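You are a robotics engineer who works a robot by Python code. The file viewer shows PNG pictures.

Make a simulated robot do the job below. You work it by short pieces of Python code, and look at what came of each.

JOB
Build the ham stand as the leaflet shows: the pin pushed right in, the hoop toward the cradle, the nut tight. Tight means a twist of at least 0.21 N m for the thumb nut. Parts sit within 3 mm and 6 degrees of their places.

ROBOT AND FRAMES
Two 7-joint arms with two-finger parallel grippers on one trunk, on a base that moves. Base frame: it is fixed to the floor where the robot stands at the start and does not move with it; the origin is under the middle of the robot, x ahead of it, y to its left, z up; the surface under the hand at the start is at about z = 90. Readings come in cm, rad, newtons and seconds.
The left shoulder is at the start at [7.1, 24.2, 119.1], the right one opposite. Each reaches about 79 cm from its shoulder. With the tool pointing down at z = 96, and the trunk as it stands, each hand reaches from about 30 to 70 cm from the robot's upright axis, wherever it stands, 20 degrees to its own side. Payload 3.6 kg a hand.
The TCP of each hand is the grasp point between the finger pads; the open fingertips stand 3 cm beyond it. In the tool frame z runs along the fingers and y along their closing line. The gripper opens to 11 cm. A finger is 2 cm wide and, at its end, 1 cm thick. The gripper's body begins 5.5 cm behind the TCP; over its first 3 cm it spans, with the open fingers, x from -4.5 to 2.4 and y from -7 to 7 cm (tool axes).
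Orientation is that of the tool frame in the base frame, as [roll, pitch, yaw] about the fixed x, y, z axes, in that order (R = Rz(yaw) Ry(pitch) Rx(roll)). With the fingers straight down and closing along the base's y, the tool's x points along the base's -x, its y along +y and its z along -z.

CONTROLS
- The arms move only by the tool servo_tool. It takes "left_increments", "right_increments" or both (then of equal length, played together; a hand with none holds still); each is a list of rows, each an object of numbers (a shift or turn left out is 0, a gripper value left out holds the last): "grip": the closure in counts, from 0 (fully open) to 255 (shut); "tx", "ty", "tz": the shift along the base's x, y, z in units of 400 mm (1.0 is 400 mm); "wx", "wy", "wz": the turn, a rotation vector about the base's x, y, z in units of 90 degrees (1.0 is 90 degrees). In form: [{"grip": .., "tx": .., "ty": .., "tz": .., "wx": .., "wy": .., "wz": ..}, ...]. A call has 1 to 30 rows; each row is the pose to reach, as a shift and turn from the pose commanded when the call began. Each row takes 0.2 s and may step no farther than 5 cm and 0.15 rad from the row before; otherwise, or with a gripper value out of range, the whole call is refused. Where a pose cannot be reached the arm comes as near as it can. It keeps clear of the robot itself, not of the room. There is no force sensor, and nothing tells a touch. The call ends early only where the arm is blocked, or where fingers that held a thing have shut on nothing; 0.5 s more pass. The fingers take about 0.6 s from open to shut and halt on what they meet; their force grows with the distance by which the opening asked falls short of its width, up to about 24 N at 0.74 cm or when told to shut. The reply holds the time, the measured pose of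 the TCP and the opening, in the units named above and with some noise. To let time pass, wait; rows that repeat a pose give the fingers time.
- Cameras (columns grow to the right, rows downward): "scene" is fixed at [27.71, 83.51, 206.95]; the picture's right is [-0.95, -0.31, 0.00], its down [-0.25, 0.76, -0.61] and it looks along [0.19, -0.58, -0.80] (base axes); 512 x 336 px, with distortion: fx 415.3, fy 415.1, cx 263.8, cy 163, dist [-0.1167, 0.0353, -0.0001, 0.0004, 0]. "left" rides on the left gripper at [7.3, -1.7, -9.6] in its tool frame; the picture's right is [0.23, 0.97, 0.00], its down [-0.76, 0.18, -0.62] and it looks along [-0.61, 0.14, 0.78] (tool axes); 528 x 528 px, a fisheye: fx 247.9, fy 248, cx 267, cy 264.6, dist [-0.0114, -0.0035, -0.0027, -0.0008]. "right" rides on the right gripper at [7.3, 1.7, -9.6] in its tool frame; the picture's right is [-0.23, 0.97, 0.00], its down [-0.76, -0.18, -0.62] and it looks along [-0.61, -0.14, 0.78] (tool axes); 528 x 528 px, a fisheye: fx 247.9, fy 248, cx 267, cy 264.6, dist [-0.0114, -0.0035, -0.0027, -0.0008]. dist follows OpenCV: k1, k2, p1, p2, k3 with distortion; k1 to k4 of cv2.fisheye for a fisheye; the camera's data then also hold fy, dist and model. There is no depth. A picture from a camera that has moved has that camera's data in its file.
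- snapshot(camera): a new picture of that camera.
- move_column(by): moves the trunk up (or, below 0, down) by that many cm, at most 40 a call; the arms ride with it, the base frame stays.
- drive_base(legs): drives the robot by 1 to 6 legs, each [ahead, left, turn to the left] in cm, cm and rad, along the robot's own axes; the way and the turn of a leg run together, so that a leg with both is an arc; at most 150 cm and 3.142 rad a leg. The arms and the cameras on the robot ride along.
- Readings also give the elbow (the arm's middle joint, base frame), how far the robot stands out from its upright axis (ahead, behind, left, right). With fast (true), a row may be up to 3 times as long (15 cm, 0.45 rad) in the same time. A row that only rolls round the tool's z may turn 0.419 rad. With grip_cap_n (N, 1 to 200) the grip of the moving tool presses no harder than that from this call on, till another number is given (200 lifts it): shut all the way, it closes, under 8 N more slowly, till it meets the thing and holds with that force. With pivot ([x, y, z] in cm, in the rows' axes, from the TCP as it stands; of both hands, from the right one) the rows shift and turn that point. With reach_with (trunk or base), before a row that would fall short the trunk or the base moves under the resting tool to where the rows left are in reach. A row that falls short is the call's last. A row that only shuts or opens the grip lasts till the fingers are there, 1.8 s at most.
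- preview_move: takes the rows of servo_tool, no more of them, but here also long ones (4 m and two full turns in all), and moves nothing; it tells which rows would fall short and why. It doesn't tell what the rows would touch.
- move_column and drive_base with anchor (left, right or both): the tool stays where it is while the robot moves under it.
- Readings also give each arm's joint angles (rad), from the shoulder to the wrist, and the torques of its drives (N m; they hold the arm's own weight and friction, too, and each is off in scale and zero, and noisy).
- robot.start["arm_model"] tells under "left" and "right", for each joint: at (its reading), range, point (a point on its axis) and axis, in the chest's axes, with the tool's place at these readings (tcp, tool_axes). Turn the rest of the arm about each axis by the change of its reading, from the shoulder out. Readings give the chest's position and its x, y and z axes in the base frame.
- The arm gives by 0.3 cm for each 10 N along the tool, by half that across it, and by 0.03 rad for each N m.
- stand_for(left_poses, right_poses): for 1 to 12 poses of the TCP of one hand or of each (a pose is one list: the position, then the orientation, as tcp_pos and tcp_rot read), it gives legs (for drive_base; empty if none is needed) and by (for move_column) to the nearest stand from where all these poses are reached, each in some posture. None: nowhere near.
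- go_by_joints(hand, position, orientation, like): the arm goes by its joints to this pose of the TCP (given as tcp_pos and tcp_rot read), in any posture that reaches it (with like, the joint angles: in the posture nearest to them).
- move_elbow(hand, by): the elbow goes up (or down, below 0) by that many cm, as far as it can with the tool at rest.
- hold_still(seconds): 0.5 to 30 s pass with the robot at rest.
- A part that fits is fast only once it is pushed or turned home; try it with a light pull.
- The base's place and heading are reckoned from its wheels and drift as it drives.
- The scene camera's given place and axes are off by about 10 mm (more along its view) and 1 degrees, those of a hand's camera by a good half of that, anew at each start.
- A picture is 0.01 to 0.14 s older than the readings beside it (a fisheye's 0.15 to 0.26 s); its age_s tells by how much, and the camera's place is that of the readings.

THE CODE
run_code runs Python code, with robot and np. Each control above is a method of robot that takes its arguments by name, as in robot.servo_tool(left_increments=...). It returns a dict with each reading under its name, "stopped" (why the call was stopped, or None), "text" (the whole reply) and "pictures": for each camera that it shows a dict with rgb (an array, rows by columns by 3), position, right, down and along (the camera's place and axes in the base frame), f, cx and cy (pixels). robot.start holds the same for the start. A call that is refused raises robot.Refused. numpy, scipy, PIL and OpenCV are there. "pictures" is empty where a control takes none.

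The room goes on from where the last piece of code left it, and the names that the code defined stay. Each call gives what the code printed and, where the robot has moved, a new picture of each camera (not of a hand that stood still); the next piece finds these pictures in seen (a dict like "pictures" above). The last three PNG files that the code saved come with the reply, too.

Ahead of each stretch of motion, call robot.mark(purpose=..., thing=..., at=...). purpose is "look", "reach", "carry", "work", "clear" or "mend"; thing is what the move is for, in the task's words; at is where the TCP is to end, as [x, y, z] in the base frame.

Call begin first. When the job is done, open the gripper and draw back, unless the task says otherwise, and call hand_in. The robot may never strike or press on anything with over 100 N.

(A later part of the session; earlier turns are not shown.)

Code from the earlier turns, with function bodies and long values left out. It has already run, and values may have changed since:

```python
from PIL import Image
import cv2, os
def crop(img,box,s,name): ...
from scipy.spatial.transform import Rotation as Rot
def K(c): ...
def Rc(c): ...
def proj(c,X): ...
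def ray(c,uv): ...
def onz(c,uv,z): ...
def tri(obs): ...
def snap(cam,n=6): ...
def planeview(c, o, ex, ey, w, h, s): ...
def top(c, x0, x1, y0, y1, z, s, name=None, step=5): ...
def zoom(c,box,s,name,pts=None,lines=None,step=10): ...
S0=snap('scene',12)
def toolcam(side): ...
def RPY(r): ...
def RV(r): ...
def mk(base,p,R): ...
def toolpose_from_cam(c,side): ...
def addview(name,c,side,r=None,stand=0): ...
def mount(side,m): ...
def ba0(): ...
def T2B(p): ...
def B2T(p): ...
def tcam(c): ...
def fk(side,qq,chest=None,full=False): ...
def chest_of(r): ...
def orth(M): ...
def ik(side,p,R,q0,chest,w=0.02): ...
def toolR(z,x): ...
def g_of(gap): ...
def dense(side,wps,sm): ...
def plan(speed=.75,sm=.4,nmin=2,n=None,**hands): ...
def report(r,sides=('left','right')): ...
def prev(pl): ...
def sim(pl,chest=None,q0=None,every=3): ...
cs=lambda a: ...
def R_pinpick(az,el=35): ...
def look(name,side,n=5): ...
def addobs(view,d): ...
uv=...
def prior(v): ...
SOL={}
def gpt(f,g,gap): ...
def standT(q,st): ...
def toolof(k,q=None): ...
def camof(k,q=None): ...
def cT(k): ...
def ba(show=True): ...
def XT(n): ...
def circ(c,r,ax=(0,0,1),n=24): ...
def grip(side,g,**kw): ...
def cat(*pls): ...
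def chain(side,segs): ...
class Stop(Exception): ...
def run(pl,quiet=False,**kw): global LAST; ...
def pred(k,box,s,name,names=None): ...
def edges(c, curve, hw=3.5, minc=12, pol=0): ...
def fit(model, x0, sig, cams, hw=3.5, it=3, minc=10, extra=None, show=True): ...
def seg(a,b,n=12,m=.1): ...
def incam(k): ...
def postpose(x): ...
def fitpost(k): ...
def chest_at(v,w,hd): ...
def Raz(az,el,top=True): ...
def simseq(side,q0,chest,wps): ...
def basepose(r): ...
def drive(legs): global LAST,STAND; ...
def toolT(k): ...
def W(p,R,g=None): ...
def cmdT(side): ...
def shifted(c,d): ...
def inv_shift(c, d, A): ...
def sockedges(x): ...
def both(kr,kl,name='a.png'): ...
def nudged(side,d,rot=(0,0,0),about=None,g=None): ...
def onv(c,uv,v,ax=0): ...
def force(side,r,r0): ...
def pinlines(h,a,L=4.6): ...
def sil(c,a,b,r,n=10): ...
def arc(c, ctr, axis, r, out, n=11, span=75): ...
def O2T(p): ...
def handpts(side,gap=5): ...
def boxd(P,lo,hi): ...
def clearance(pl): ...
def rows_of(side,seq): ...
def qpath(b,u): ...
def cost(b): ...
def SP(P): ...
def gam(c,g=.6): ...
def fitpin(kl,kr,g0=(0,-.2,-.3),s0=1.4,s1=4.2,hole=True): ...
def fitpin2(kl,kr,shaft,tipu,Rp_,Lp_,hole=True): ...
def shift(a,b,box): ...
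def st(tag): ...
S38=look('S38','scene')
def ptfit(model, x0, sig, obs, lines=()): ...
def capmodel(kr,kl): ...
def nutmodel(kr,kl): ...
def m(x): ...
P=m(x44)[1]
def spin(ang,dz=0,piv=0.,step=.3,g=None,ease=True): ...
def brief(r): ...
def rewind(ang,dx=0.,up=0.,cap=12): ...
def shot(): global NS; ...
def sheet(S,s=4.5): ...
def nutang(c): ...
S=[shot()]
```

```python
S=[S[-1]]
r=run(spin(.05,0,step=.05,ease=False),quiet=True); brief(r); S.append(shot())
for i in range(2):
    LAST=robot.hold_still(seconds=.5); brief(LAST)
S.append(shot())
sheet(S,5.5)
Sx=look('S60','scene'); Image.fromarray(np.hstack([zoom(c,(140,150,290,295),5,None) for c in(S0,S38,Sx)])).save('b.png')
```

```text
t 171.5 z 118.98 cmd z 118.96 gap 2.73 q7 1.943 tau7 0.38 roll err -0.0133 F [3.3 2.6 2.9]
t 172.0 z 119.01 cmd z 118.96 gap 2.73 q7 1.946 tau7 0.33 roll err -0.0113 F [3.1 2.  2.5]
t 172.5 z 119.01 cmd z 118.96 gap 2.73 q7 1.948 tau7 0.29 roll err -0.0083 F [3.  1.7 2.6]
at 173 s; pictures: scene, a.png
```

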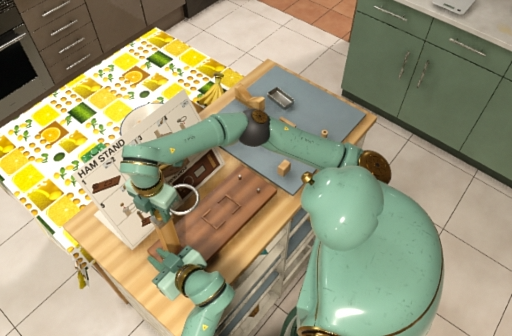

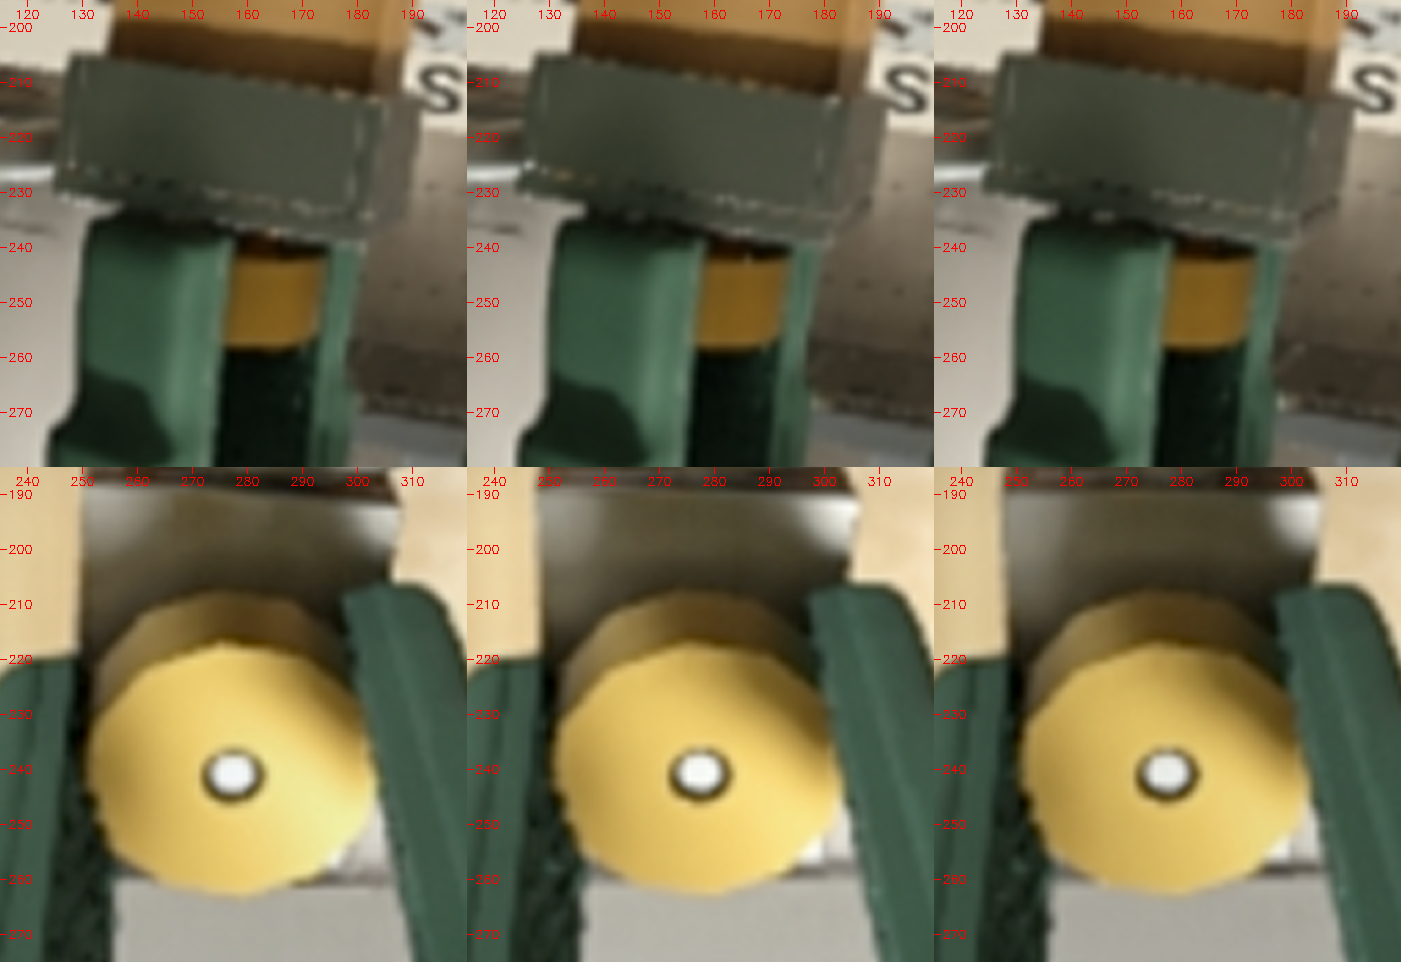

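```python
c=cT('L4'); print('cradle side',onv(c,[(124.3,57.6),(127.3,59),(148.8,73),(168,61.3),(172.6,62.2),(128.8,80.5)],3.0,1).round(2))
p,R=cmdT('right')
robot.mark(purpose='clear',thing='thumb nut',at=W(p+[0,0,4],R)[0].round(1).tolist())
grip('right',g_of(5.8),quiet=True)
Rc_=Raz(-2.5,76); p_cr=np.array([72.45,1.37,92.45])-2.0*Rc_[:,2]
print(p,Rot.from_matrix(R@Raz(0,90).T).as_rotvec())
pl=plan(right=[W(p+[0,0,4.5],R),W([50,42,122.5],Raz(-60,90)),W(p_cr+[-1.5,1,8],Rc_),W(p_cr-5.5*Rc_[:,2],Rc_,g_of(5.4))],speed=.85,sm=.35); prev(pl); sim(pl); clearance(pl)
robot.mark(purpose='reach',thing='cradle',at=W(p_cr,Rc_)[0].round(1).tolist())
r=run(pl)
R70=look('R70','right');L70=look('L70','left');S70=look('S70','scene')
zoom(R70,(190,90,370,330),4.5,'a.png')
zoom(L70,(30,170,220,280),7,'b.png')
Image.fromarray(np.hstack([zoom(c,(140,150,290,295),5,None) for c in(S0,S70)])).save('c.png')
```

```text
cradle side [[77.96  3.   97.2 ]
 [77.18  3.   96.88]
 [71.98  3.   93.85]
 [67.16  3.   97.13]
 [66.17  3.   97.07]
 [77.92  3.   91.25]]
[ 48.35518906  63.01544404 118.96080733] [-0.00168294  0.00552696 -1.38061938]
20 rows: every row is in reach
right 2 [ 2.17  0.13 -1.52  1.1  -2.09  2.37  1.81] 0.0 elb [ 41.  31. 133.] wr [ 48.  58. 142.] tcp [ 48.  58. 123.]
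right 5 [ 2.2   0.53 -1.53  1.52 -2.05  2.38  1.63] 0.0 elb [ 43.  19. 132.] wr [ 49.  45. 142.] tcp [ 49.  45. 123.]
right 8 [ 2.22  0.84 -1.66  1.69 -2.09  2.3   1.25] 0.0 elb [ 41.  10. 130.] wr [ 52.  35. 138.] tcp [ 53.  34. 119.]
right 11 [ 2.2   1.08 -1.79  1.69 -2.17  2.15  0.82] 0.0 elb [ 38.   3. 126.] wr [ 56.  25. 133.] tcp [ 58.  24. 114.]
right 14 [ 2.14  1.23 -1.86  1.53 -2.19  1.92  0.37] 0.0 elb [ 36.  -0. 123.] wr [ 60.  15. 127.] tcp [ 64.  14. 109.]
right 17 [ 1.99  1.25 -1.87  1.17 -2.04  1.62 -0.11] 0.0 elb [ 36.  -0. 121.] wr [ 64.   4. 122.] tcp [ 69.   4. 103.]
right 19 [ 1.88  1.23 -1.85  1.02 -1.93  1.48 -0.24] 0.0 elb [ 37.   0. 120.] wr [ 66.   1. 118.] tcp [ 70.   1. 100.]
right to post [2.2, 3.6, 4.7, 6.8, 10.1, 13.7, 16.6, 18.5, 20.8, 23.5, 26.5, 29.7, 33.1, 36.5, 39.9, 43.6, 47.3, 51.0, 53.1, 53.7] 
  min z [118, 120, 120, 120, 120, 120, 119, 117, 116, 114, 112, 110, 109, 107, 105, 104, 102, 100, 98, 97]
t 177.7 stopped None
right T [70.09  1.07 99.68] err [-0.04  0.04 -0.05] [-0.002  0.002 -0.002] gap 5.54 
  q [1.831, 1.236, -1.785, 1.028, -1.972, 1.501, -0.232] tau [10.97, -1.42, 5.21, -1.34, -0.02, -0.42, 0.05] elbow [ 37.   0. 120.]
R70 cam-cmd (tool axes) [-0.05  0.03  0.03] (T) [-0.04 -0.02 -0.04] [-0.0037  0.0011 -0.0022] cam-read [ 0.    0.07 -0.01] fk-cmd [-0.14 -0.    0.05]
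L70 cam-cmd (tool axes) [-0.21 -0.15  0.35] (T) [ 0.41 -0.15  0.04] [ 0.0038  0.0028 -0.0022] cam-read [-0.21  0.15  0.03] fk-cmd [ 0.17 -0.31  0.04]
at 178 s; pictures: scene, right, a.png, b.png, c.png
```

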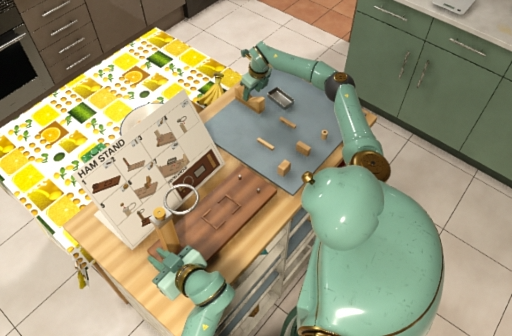

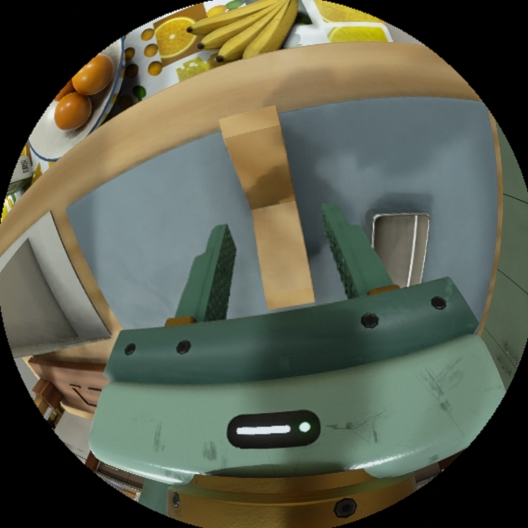

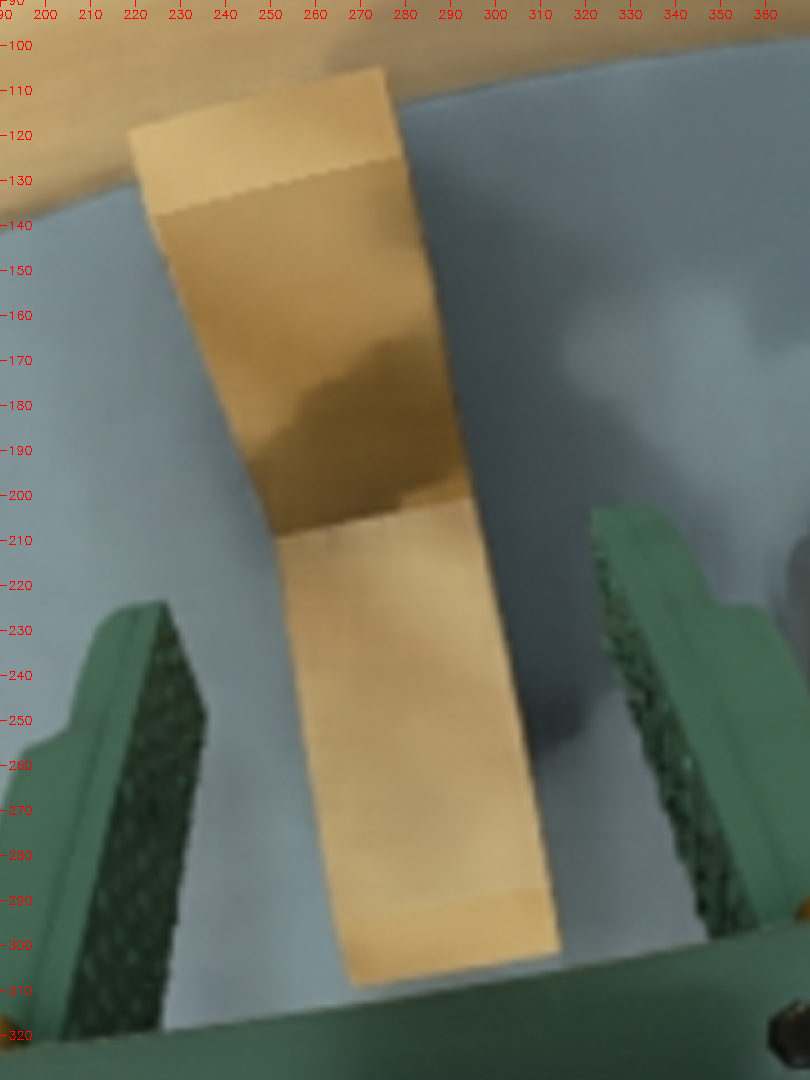

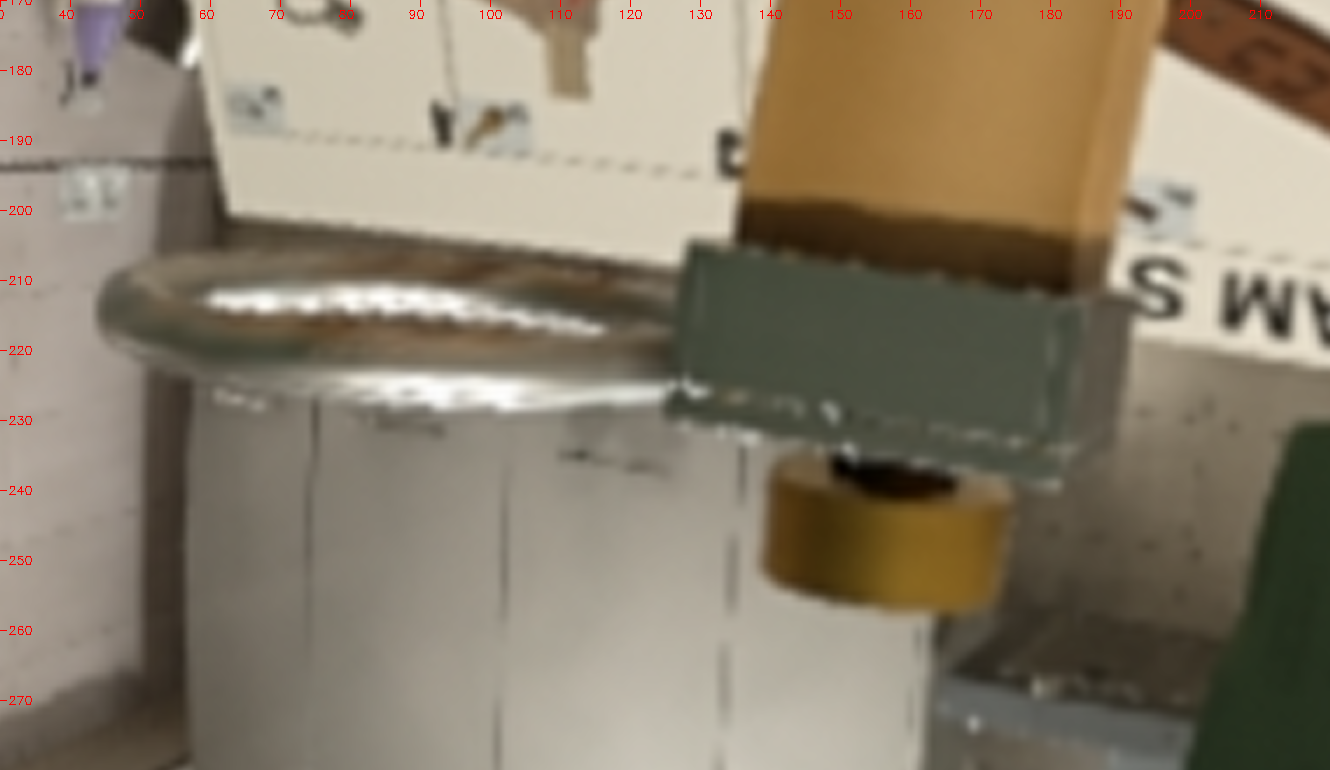

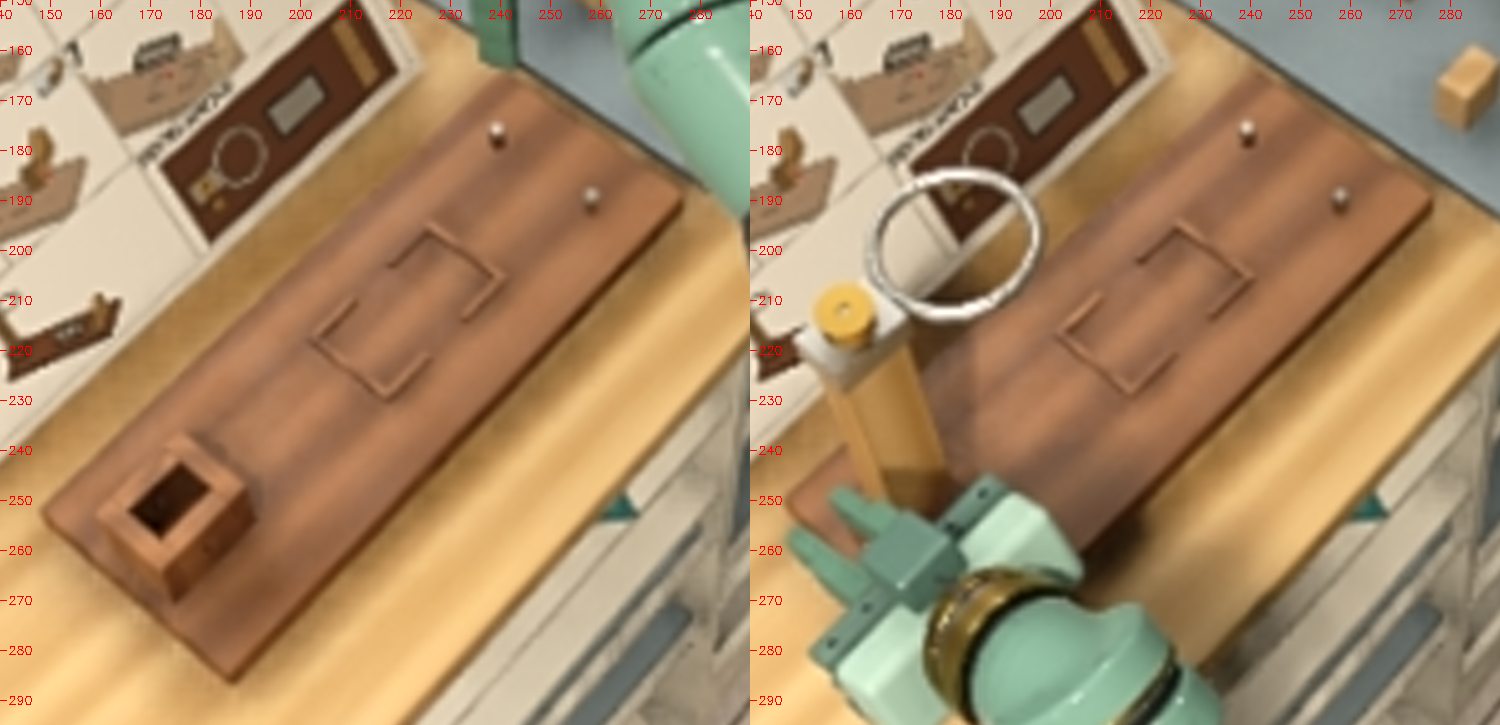

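```python
def cradpts(o,R,L,b,fl,dv):
    P={}
    for n,s in(('l',1),('r',-1)):
        for k,(a,z) in dict(f=(L,0),fi=(L-fl,0),v=(0,-dv),ni=(fl-L,0),n=(-L,0)).items(): P[k+n]=o+R@[a,s*b,z]
    return P
c70=cT('R70')
m=lambda x:([c70],cradpts(x[:3],RV([0,0,x[3]]),*x[4:8]))
O=dict(fl=(218.3,119),fr=(274.8,104.2),fil=(223.8,138),fir=(279.7,124.6),vl=(251,209.3),vr=(294.8,200.2),nil=(265,296.2),nir=(312,287),nl=(268,309.4),nr=(314.7,301.3))
x70=ptfit(m,[72.4,1.37,97.15,-.04,6.5,1.6,1,3.3],[1,1,.1,.1,.5,.03,.5,.5],[(0,k,u,.4) for k,u in O.items()])
pT,RT=toolT('R70'); p,R=cmdT('right')
Rc_=Raz(np.degrees(x70[3]),76); p_cr=np.array([x70[0],x70[1],92.55])-2.0*Rc_[:,2]; print(p_cr,pT)
assert abs(x70[0]-72.4)<.6 and abs(x70[1]-1.37)<.6
r=run(plan(right=[W(p+p_cr-pT,RV([.003,0,.002])@Rc_,g_of(4.8))],n=4),quiet=True)
r=grip('right',255)
R71=look('R71','right')
zoom(R71,(180,90,350,330),4.5,'a.png')
```

```text
x [72.087  1.5   97.157 -0.047  6.295  1.605  1.183  3.61 ] 
sd [0.024 0.013 0.094 0.002 0.045 0.013 0.024 0.117] 
res [ 0.3 -0.2  0.1  1.4 -1.5 -0.1 -0.1 -1.   1.1  0.3  0.2  0.4 -1.2 -2.2  0.5 -0.2  1.   0.4 -0.5  0.9]
[71.60411642  1.52295979 94.49059145] [70.6092626   1.45558695 99.69812858]
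t 179.8 stopped None
right T [70.84  1.14 94.54] err [-0.28  0.04  0.02] [-0.     0.004 -0.002] gap 3.19 
  q [1.677, 1.173, -1.758, 0.916, -1.866, 1.358, -0.23] tau [11.2, 0.04, 4.96, -2.05, 0.1, -0.47, 0.01] elbow [ 38.   1. 118.]
R71 cam-cmd (tool axes) [-0.1   0.09 -0.01] (T) [-0.11 -0.08 -0.02] [-0.0007  0.0042 -0.0029] cam-read [0.17 0.12 0.08] fk-cmd [-0.19 -0.09  0.07]
at 180 s; pictures: scene, right, a.png
```

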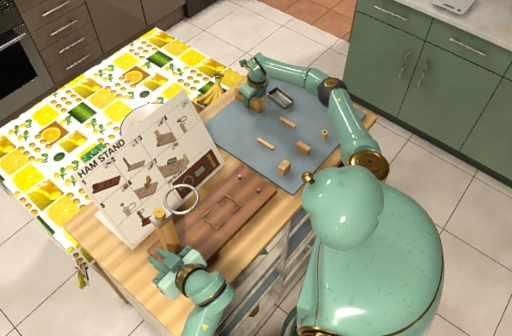

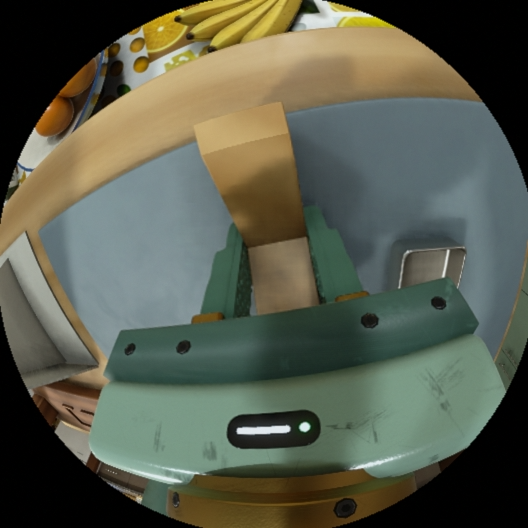

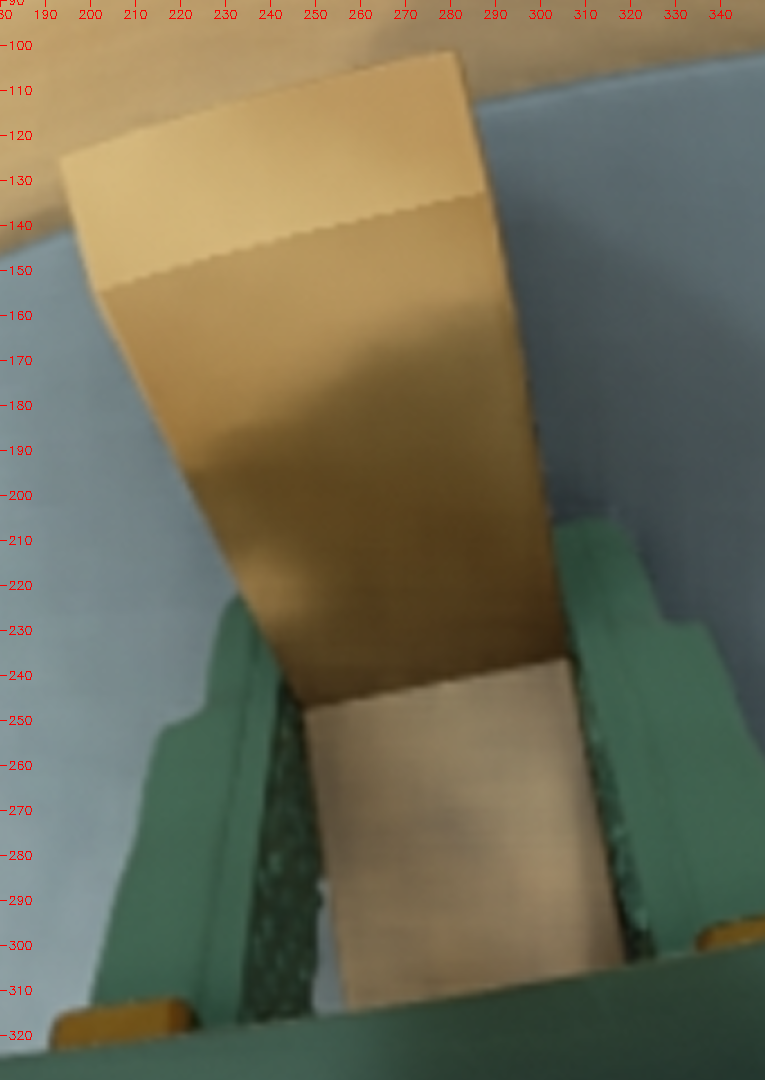

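```python
ci=incam('R71'); pT,RT=toolT('R71'); Rh=RT.T@RV([0,0,x70[3]]); oh=RT.T@(x70[:3]-pT)
O71=dict(fl=(193,125.2),fr=(281.5,101),fil=(201,155.2),fir=(288.3,132.3),vl=(247.4,247.2),vr=(306.3,236))
def m(x):
    P=cradpts(x[:3],RV([0,0,x[3]]),*x[4:8]); P.update({'h'+k:v for k,v in cradpts(oh+Rh@x[8:11],Rh@RV(x[11:14]),*x[4:8]).items()}); return [c70,ci],P
x71=ptfit(m,np.r_[x70,np.zeros(6)],[1,1,.1,.1,.2,.015,.2,.2,.2,.06,.15,.005,.006,.005],[(0,k,u,.4) for k,u in O.items()]+[(1,'h'+k,u,.4) for k,u in O71.items()])
CH=(oh+Rh@x71[8:11]+Rh@RV(x71[11:14])@[0,0,-6.1],Rh@RV(x71[11:14])); print(CH)
R_cs=RV([0,0,-.017])@CH[1].T; p_cs=np.array([47.63,30.8,92.26])-R_cs@CH[0]
p,R=cmdT('right')
pl=plan(right=[W(p+[-.5,0,5.5],R),W([56,20,101],R_cs),W(p_cs+[0,-5,3.6],R_cs)],speed=.7,sm=.35); prev(pl); sim(pl)
print([O2T(p+R@CH[0]).round(1).tolist() for p,R,g in pl['right']])
robot.mark(purpose='carry',thing='cradle',at=W(p_cs,R_cs)[0].round(1).tolist())
r=run(pl)
R72=look('R72','right');L72=look('L72','left');S72=look('S72','scene')
print(shift(R71,R72,(195,105,305,255)))
zoom(R72,(40,90,330,310),5,'a.png')
zoom(S72,(225,130,305,210),10,'b.png')
```

```text
x [72.091  1.5   97.167 -0.047  6.292  1.606  1.187  3.601 -0.149 -0.004  0.01   0.    -0.001 -0.   ] 
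sd [0.021 0.012 0.077 0.002 0.036 0.01  0.015 0.076 0.028 0.017 0.06  0.004 0.005 0.003] 
res [ 0.2 -0.3  0.1  1.3 -1.6 -0.   0.  -0.9  1.   0.3  0.2  0.4 -1.3 -2.3  0.5 -0.4  1.   0.4 -0.5  0.9  0.2 -0.3 -1.1  0.5 -0.7 -0.8  1.2  0.4  0.5  0.4 -0.1
 -0.3]
(array([-0.39329312, -0.01515912,  3.45937679]), array([[ 0.97154113, -0.00132759,  0.23686719],
       [-0.00092488, -0.99999793, -0.00181127],
       [ 0.23686911,  0.00154065, -0.97154035]]))
13 rows: every row is in reach
right 2 [ 1.84  1.27 -1.77  1.15 -2.01  1.52 -0.15] 0.0 elb [ 36.  -1. 120.] wr [ 64.   3. 118.] tcp [ 69.   3. 100.]
right 5 [ 1.88  1.39 -1.77  1.65 -2.17  1.61  0.19] 0.0 elb [ 33.  -3. 120.] wr [ 58.  11. 119.] tcp [ 63.  11. 101.]
right 8 [ 1.89  1.39 -1.76  2.01 -2.27  1.7   0.5 ] 0.0 elb [ 33.  -3. 120.] wr [ 51.  19. 119.] tcp [ 56.  19. 101.]
right 11 [ 1.86  1.36 -1.77  2.33 -2.36  1.75  0.82] 0.0 elb [ 34.  -3. 120.] wr [ 43.  25. 118.] tcp [ 48.  25. 100.]
right 12 [ 1.85  1.34 -1.77  2.37 -2.38  1.76  0.88] 0.0 elb [ 34.  -2. 120.] wr [ 42.  25. 118.] tcp [47. 25. 99.]
[[71.9, 1.5, 92.6], [71.5, 1.8, 95.3], [70.0, 3.5, 96.6], [67.9, 6.1, 96.8], [65.7, 8.7, 97.0], [63.5, 11.4, 97.1], [61.3, 14.1, 97.2], [59.1, 16.8, 97.4], [56.8, 19.4, 97.4], [54.2, 21.5, 97.1], [51.3, 23.4, 96.6], [48.9, 25.0, 96.1], [47.6, 25.8, 95.9]]
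t 182.9 stopped None
right T [46.81 25.41 99.2 ] err [ 0.09  0.01 -0.11] [0.003 0.004 0.001] gap 3.19 
  q [1.911, 1.344, -1.836, 2.372, -2.363, 1.744, 0.89] tau [8.1, -2.36, 5.79, -1.1, -0.09, -0.32, -0.05] elbow [ 34.  -2. 120.]
R72 cam-cmd (tool axes) [-0.09  0.21  0.06] (T) [-0.08 -0.21 -0.08] [ 0.001   0.0051 -0.0009] cam-read [-0.15  0.23 -0.07] fk-cmd [-0.08 -0.07 -0.06]
L72 cam-cmd (tool axes) [-0.2  -0.16  0.36] (T) [ 0.41 -0.16  0.03] [ 0.0038  0.0031 -0.0022] cam-read [-0.21  0.14  0.03] fk-cmd [ 0.17 -0.29 -0.04]
(array([1.02, 2.56]), 0.905)
at 183 s; pictures: scene, right, a.png, b.png
```

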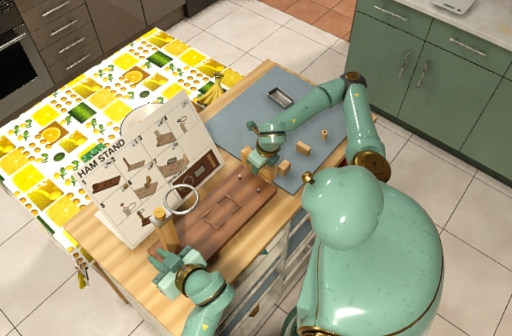

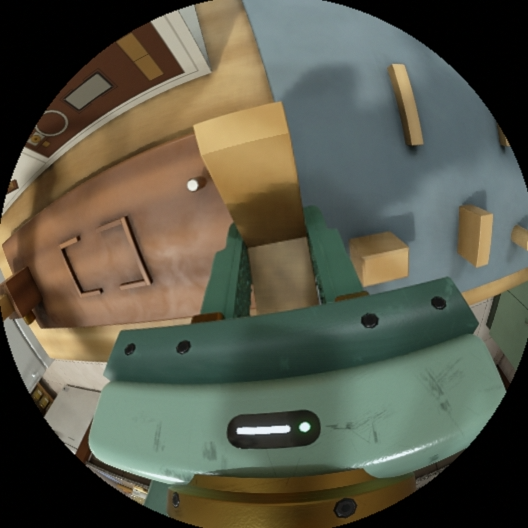

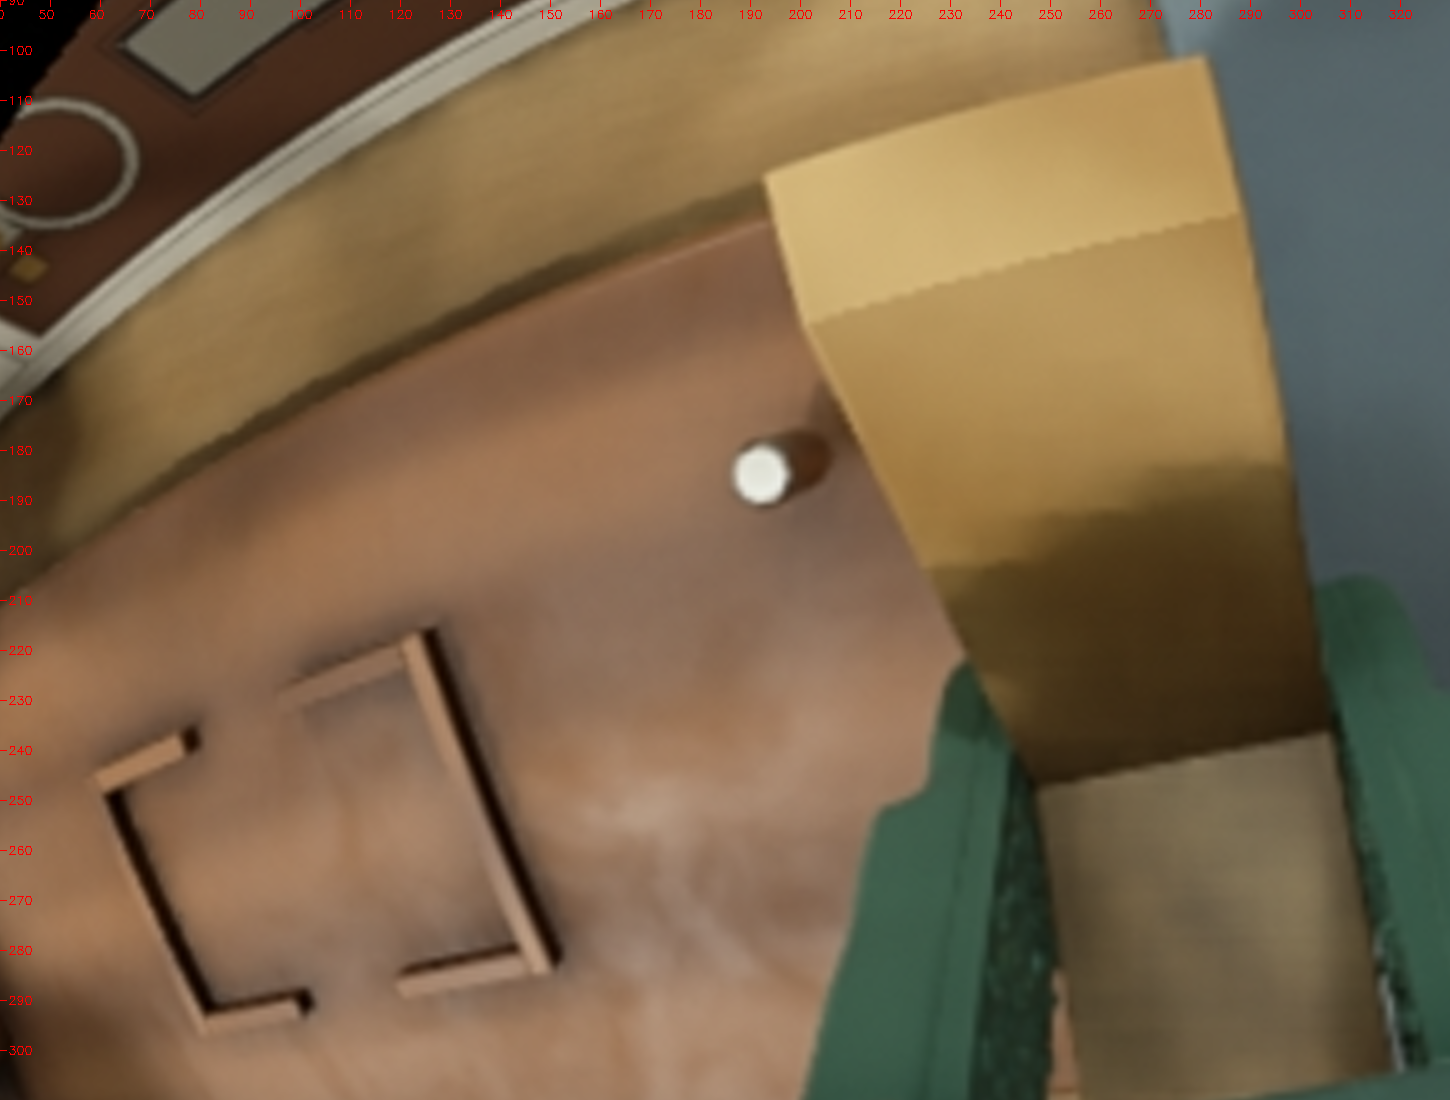

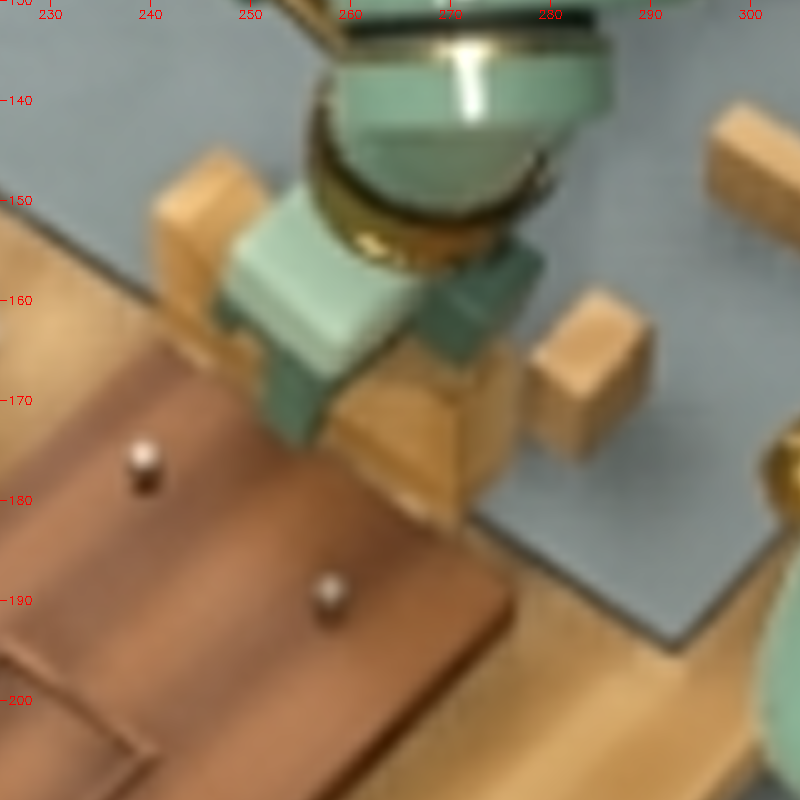

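```python
def boardpts(o,psi,a=3.3,w0=7.5,w1=18.4,hf=.75,hp=1.85,hb=7.9):
    f=lambda *p:o+RV([0,0,psi])@p
    return dict(pf=f(4,0,hp),pn=f(-4,0,hp),nr=f(-a,w0,hf),fr=f(a,w0,hf),nl=f(-a,w1,hf),fl=f(a,w1,hf),e0=f(hb,0,0),e1=f(hb,30,0),n0=f(-hb,0,0),n1=f(-hb,30,0))
c72,c11=cT('R72'),cT('R11')
def m(x):
    P=boardpts(x[:3],x[3],*x[8:14]); P.update({'o'+k:v for k,v in boardpts(x[4:7],x[7],*x[8:14]).items()}); return [shifted(c72,np.r_[0,0,0,x[14:16],0]),c11],P
x72=ptfit(m,[47.7,30.8,92.26,-.017,47.63,30.8,92.26,0,3.3,7.5,18.4,.75,1.85,7.95,0,0],[1,1,.1,.02,.3,.3,.1,.02,.1,.2,.2,.08,.05,.1,.002,.002],
 [(0,'pf',(192.2,184.8),.2),(0,'fr',(125,216.2),.5),(0,'nr',(150.6,284.4),.4),(0,'fl',(58.2,244.6),.4),(0,'nl',(80.3,296.8),.5),
  (1,'opn',(277.3,214.7),.2),(1,'opf',(361.2,178.9),.2),(1,'onr',(251.2,141.5),.5),(1,'ofr',(315,115.5),.6),(1,'onl',(211.7,67.3),.6),(1,'ofl',(267.5,45.8),.8)],
 [(0,'e0','e1',u,.5) for u in[(192,133.5),(100,175.5),(45,206.5)]])
pT,RT=toolT('R72'); cb=pT+RT@CH[0]; crot=Rot.from_matrix(RT@CH[1]).as_rotvec(); print('cradle bottom',cb,crot)
print('scene yaw',[onz(cT('S70'),u,z).round(2) for u,z in[((257.9,189),94.12),((239.3,175.5),94.12)]],[onz(cT('S0'),u,z).round(2) for u,z in[((258.2,189),94.12),((239.3,176),94.12)]])
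print(shift(S0,S70,(232,168,266,196)),shift(S0,S70,(198,208,230,234)))
```

```text
x [47.649 30.949 92.242 -0.024 47.627 30.816 92.277 -0.002  3.325  7.435 18.433  0.732  1.86   7.869  0.    -0.001] 
sd [0.038 0.046 0.079 0.002 0.014 0.013 0.061 0.002 0.023 0.054 0.098 0.068 0.046 0.042 0.002 0.002] 
res [ 0.5  0.4 -2.1  0.4 -0.3 -1.5 -1.2  0.2  1.9 -0.2 -0.3  0.  -0.  -0.3  0.3  1.2  0.9 -0.1  0.4  0.7 -0.2 -1.4 -0.  -2.9  2.8]
cradle bottom [47.61527174 25.73675723 95.79300963] [ 0.00099288  0.00512528 -0.01787977]
scene yaw [array([43.72, 30.84, 94.12]), array([51.73, 30.64, 94.12])] [array([43.65, 30.78, 94.12]), array([51.61, 30.79, 94.12])]
(array([-0.16, -0.16]), 0.988) (array([-0.87, -0.7 ]), 0.93)
at 183 s; pictures: none, as the robot has not moved
```

```python
rot=[-.001,-.004,-.003]
r0r=run(plan(right=[nudged('right',[.035,5.2,-1.25],rot,cb)],n=4))
R73=look('R73','right')
zoom(R73,(60,110,260,320),6,'a.png')
zoom(R73,(270,90,400,320),5,'b.png')
```

```text
t 184.0 stopped None
right T [46.72 30.74 98.02] err [-0.02  0.14 -0.04] [0.002 0.008 0.003] gap 3.19 
  q [1.843, 1.14, -1.812, 2.327, -2.388, 1.737, 1.059] tau [9.26, -0.63, 5.8, -0.61, -0.09, -0.38, -0.02] elbow [ 39.   2. 120.]
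R73 cam-cmd (tool axes) [ 0.01 -0.04  0.16] (T) [ 0.05  0.04 -0.16] [-0.0001  0.0082  0.0038] cam-read [0.05 0.1  0.13] fk-cmd [-0.08  0.04  0.01]
at 184 s; pictures: scene, right, a.png, b.png
```

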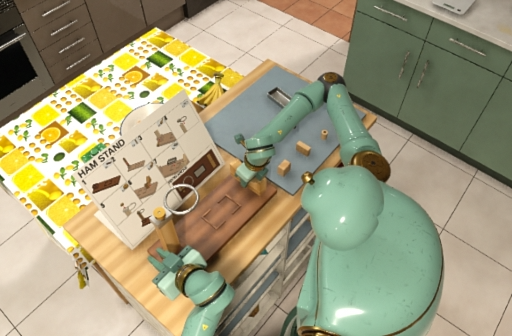

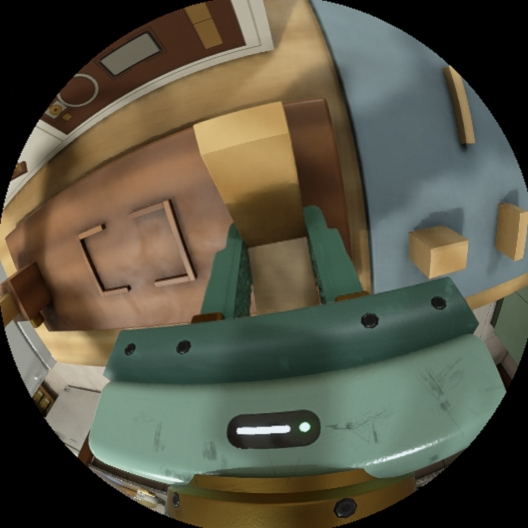

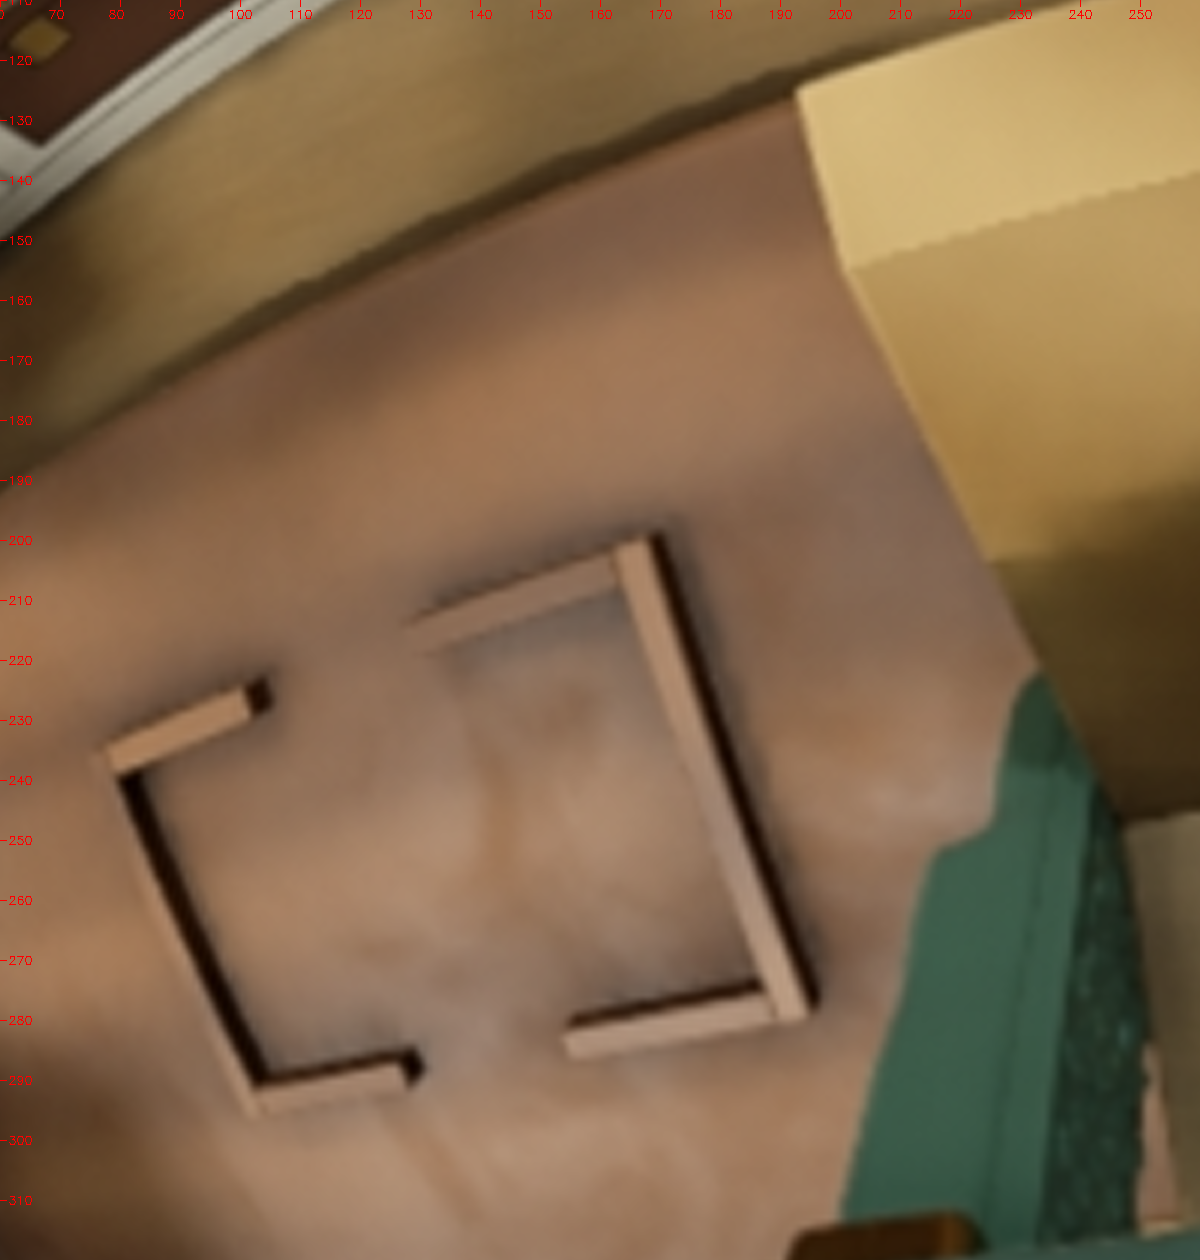

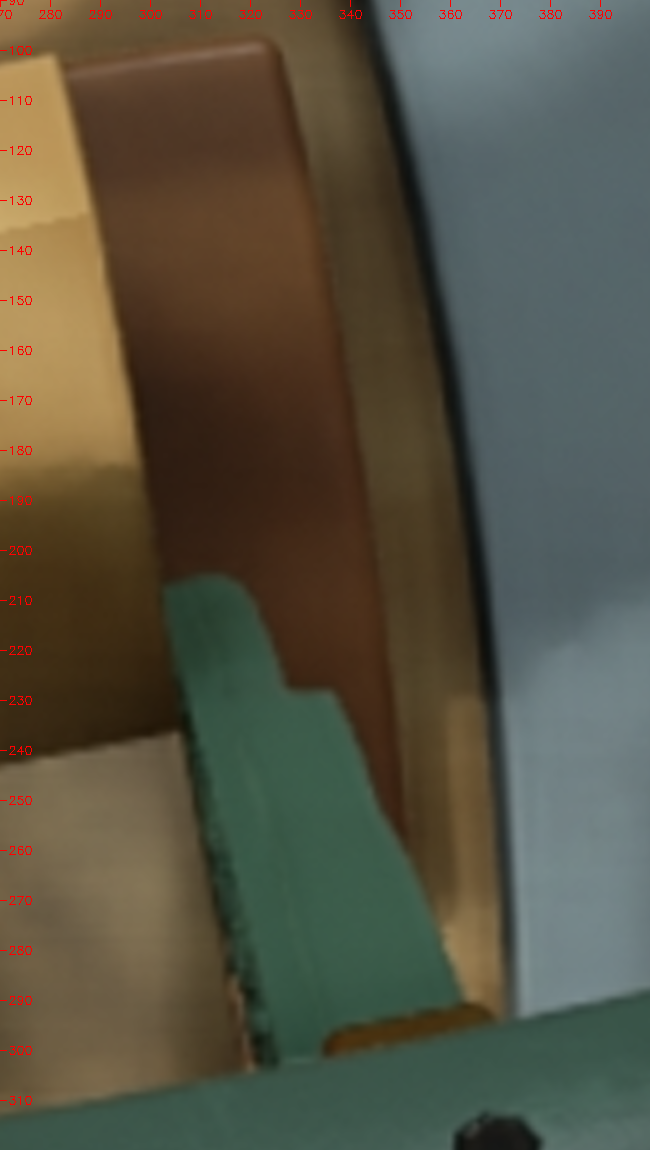

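```python
import inspect
print(x72)
print(CH)
print(cmdT('right'))
```

```text
[47.64881243 30.94900409 92.24221454 -0.0239704  47.62710025 30.81592901 92.27650999 -0.00194174  3.32543632  7.43497298 18.43284259  0.73188958  1.86002029
  7.86906167  0.00036295 -0.00083578]
(array([-0.39329312, -0.01515912,  3.45937679]), array([[ 0.97154113, -0.00132759,  0.23686719],
       [-0.00092488, -0.99999793, -0.00181127],
       [ 0.23686911,  0.00154065, -0.97154035]]))
(array([47.21344851, 30.99123616, 98.0622834 ]), array([[ 0.97036536, -0.02091792,  0.24073533],
       [-0.0205166 , -0.9997808 , -0.00417361],
       [ 0.24076987, -0.00088915, -0.97058183]]))
at 184 s; pictures: none, as the robot has not moved
```

```python
c=cT('R73'); pT,RT=toolT('R73'); cb=pT+RT@CH[0]; Rc=RT@CH[1]
print(cb, Rot.from_matrix(Rc).as_rotvec())
def m(x):
    return [c],{**boardpts(x[:3],x[3],*x72[8:14])}
obs=[(0,'fr',(167.7,199.2),.7),(0,'nr',(194.7,279.4),.7),(0,'fl',(75,235.5),.7),(0,'nl',(101.3,296.4),.7)]
lines=[(0,'e0','e1',uv,.7) for uv in [(190,127.5),(120,157.5),(65,189)]]
x73=ptfit(m,x72[:4],[.3,.3,.1,.01],obs,lines)
P=boardpts(x73[:3],x73[3],*x72[8:14])
zoom(c,(40,60,420,440),4,'a.png',pts=[P['pf'],P['pn'],cb+Rc@[4,0,0],cb+Rc@[-4,0,0]],lines=[[P['nr'],P['fr'],P['fl'],P['nl'],P['nr']],[P['e0'],P['e1']]],step=20)
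s=look('S74','scene',6); cs=cT('S74')
uv=proj(cs,cb); print(uv)
zoom(cs,(uv[0]-60,uv[1]-45,uv[0]+60,uv[1]+55),10,'b.png')
```

```text
[47.64604771 31.06248158 94.53997885] [-0.00112549  0.0041551  -0.01616935]
Traceback (most recent call last):
  File "code89", line 7, in <module>
    x73=ptfit(m,x72[:4],[.3,.3,.1,.01],obs,lines)
  File "code64", line 11, in ptfit
    o=least_squares(res,x0,loss='soft_l1',f_scale=1.5); print('x',o.x.round(3),'\nsd',np.sqrt(np.diag(np.linalg.inv(o.jac.T@o.jac))).round(3),'\nres',o.fun[:-len(x0)].round(1)); return o.x
  File "code64", line 7, in res
    for i,n,uv,sd in obs: r+=list((proj(Cs[i],P[n])-uv)/sd)
                                   ~~~~^^^^^^^^^^^^
  File "code2", line 10, in proj
    p=(X.reshape(-1,3)-c['position'])@Rc(c).T
                                      ~~^^^
TypeError: 'numpy.ndarray' object is not callable
at 184 s; pictures: none, as the robot has not moved
```

```python
import linecache
def Rc(c):
    M=np.array([c['right'],c['down'],c['along']],float)
    u,_,vt=np.linalg.svd(M); return u@vt
c=cT('R73'); pT,RT=toolT('R73'); cb=pT+RT@CH[0]; Rcr=RT@CH[1]
def m73(x):
    return [c],boardpts(x[:3],x[3],*x72[8:14])
obs=[(0,'fr',(167.7,199.2),.7),(0,'nr',(194.7,279.4),.7),(0,'fl',(75,235.5),.7),(0,'nl',(101.3,296.4),.7)]
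lns=[(0,'e0','e1',uv,.7) for uv in [(190,127.5),(120,157.5),(65,189)]]
x73=ptfit(m73,x72[:4],[.3,.3,.1,.01],obs,lns)
P73=boardpts(x73[:3],x73[3],*x72[8:14])
zoom(c,(40,60,420,440),4,'a.png',pts=[P73['pf'],P73['pn'],cb+Rcr@[4,0,0],cb+Rcr@[-4,0,0]],lines=[[P73[k] for k in('nr','fr','fl','nl','nr')],[P73['e0'],P73['e1']]],step=20)
look('S74','scene',6); cs=cT('S74')
uv=proj(cs,cb); print(uv)
_=zoom(cs,(uv[0]-60,uv[1]-45,uv[0]+60,uv[1]+55),10,'b.png')
```

```text
x [47.771 30.954 92.282 -0.022] 
sd [0.048 0.055 0.063 0.004] 
res [-0.7  0.1  0.3  0.4 -0.2 -0.7  0.8 -0.4  0.3 -0.1  0.3]
[248.02148744 182.22989498]
at 184 s; pictures: a.png, b.png
```

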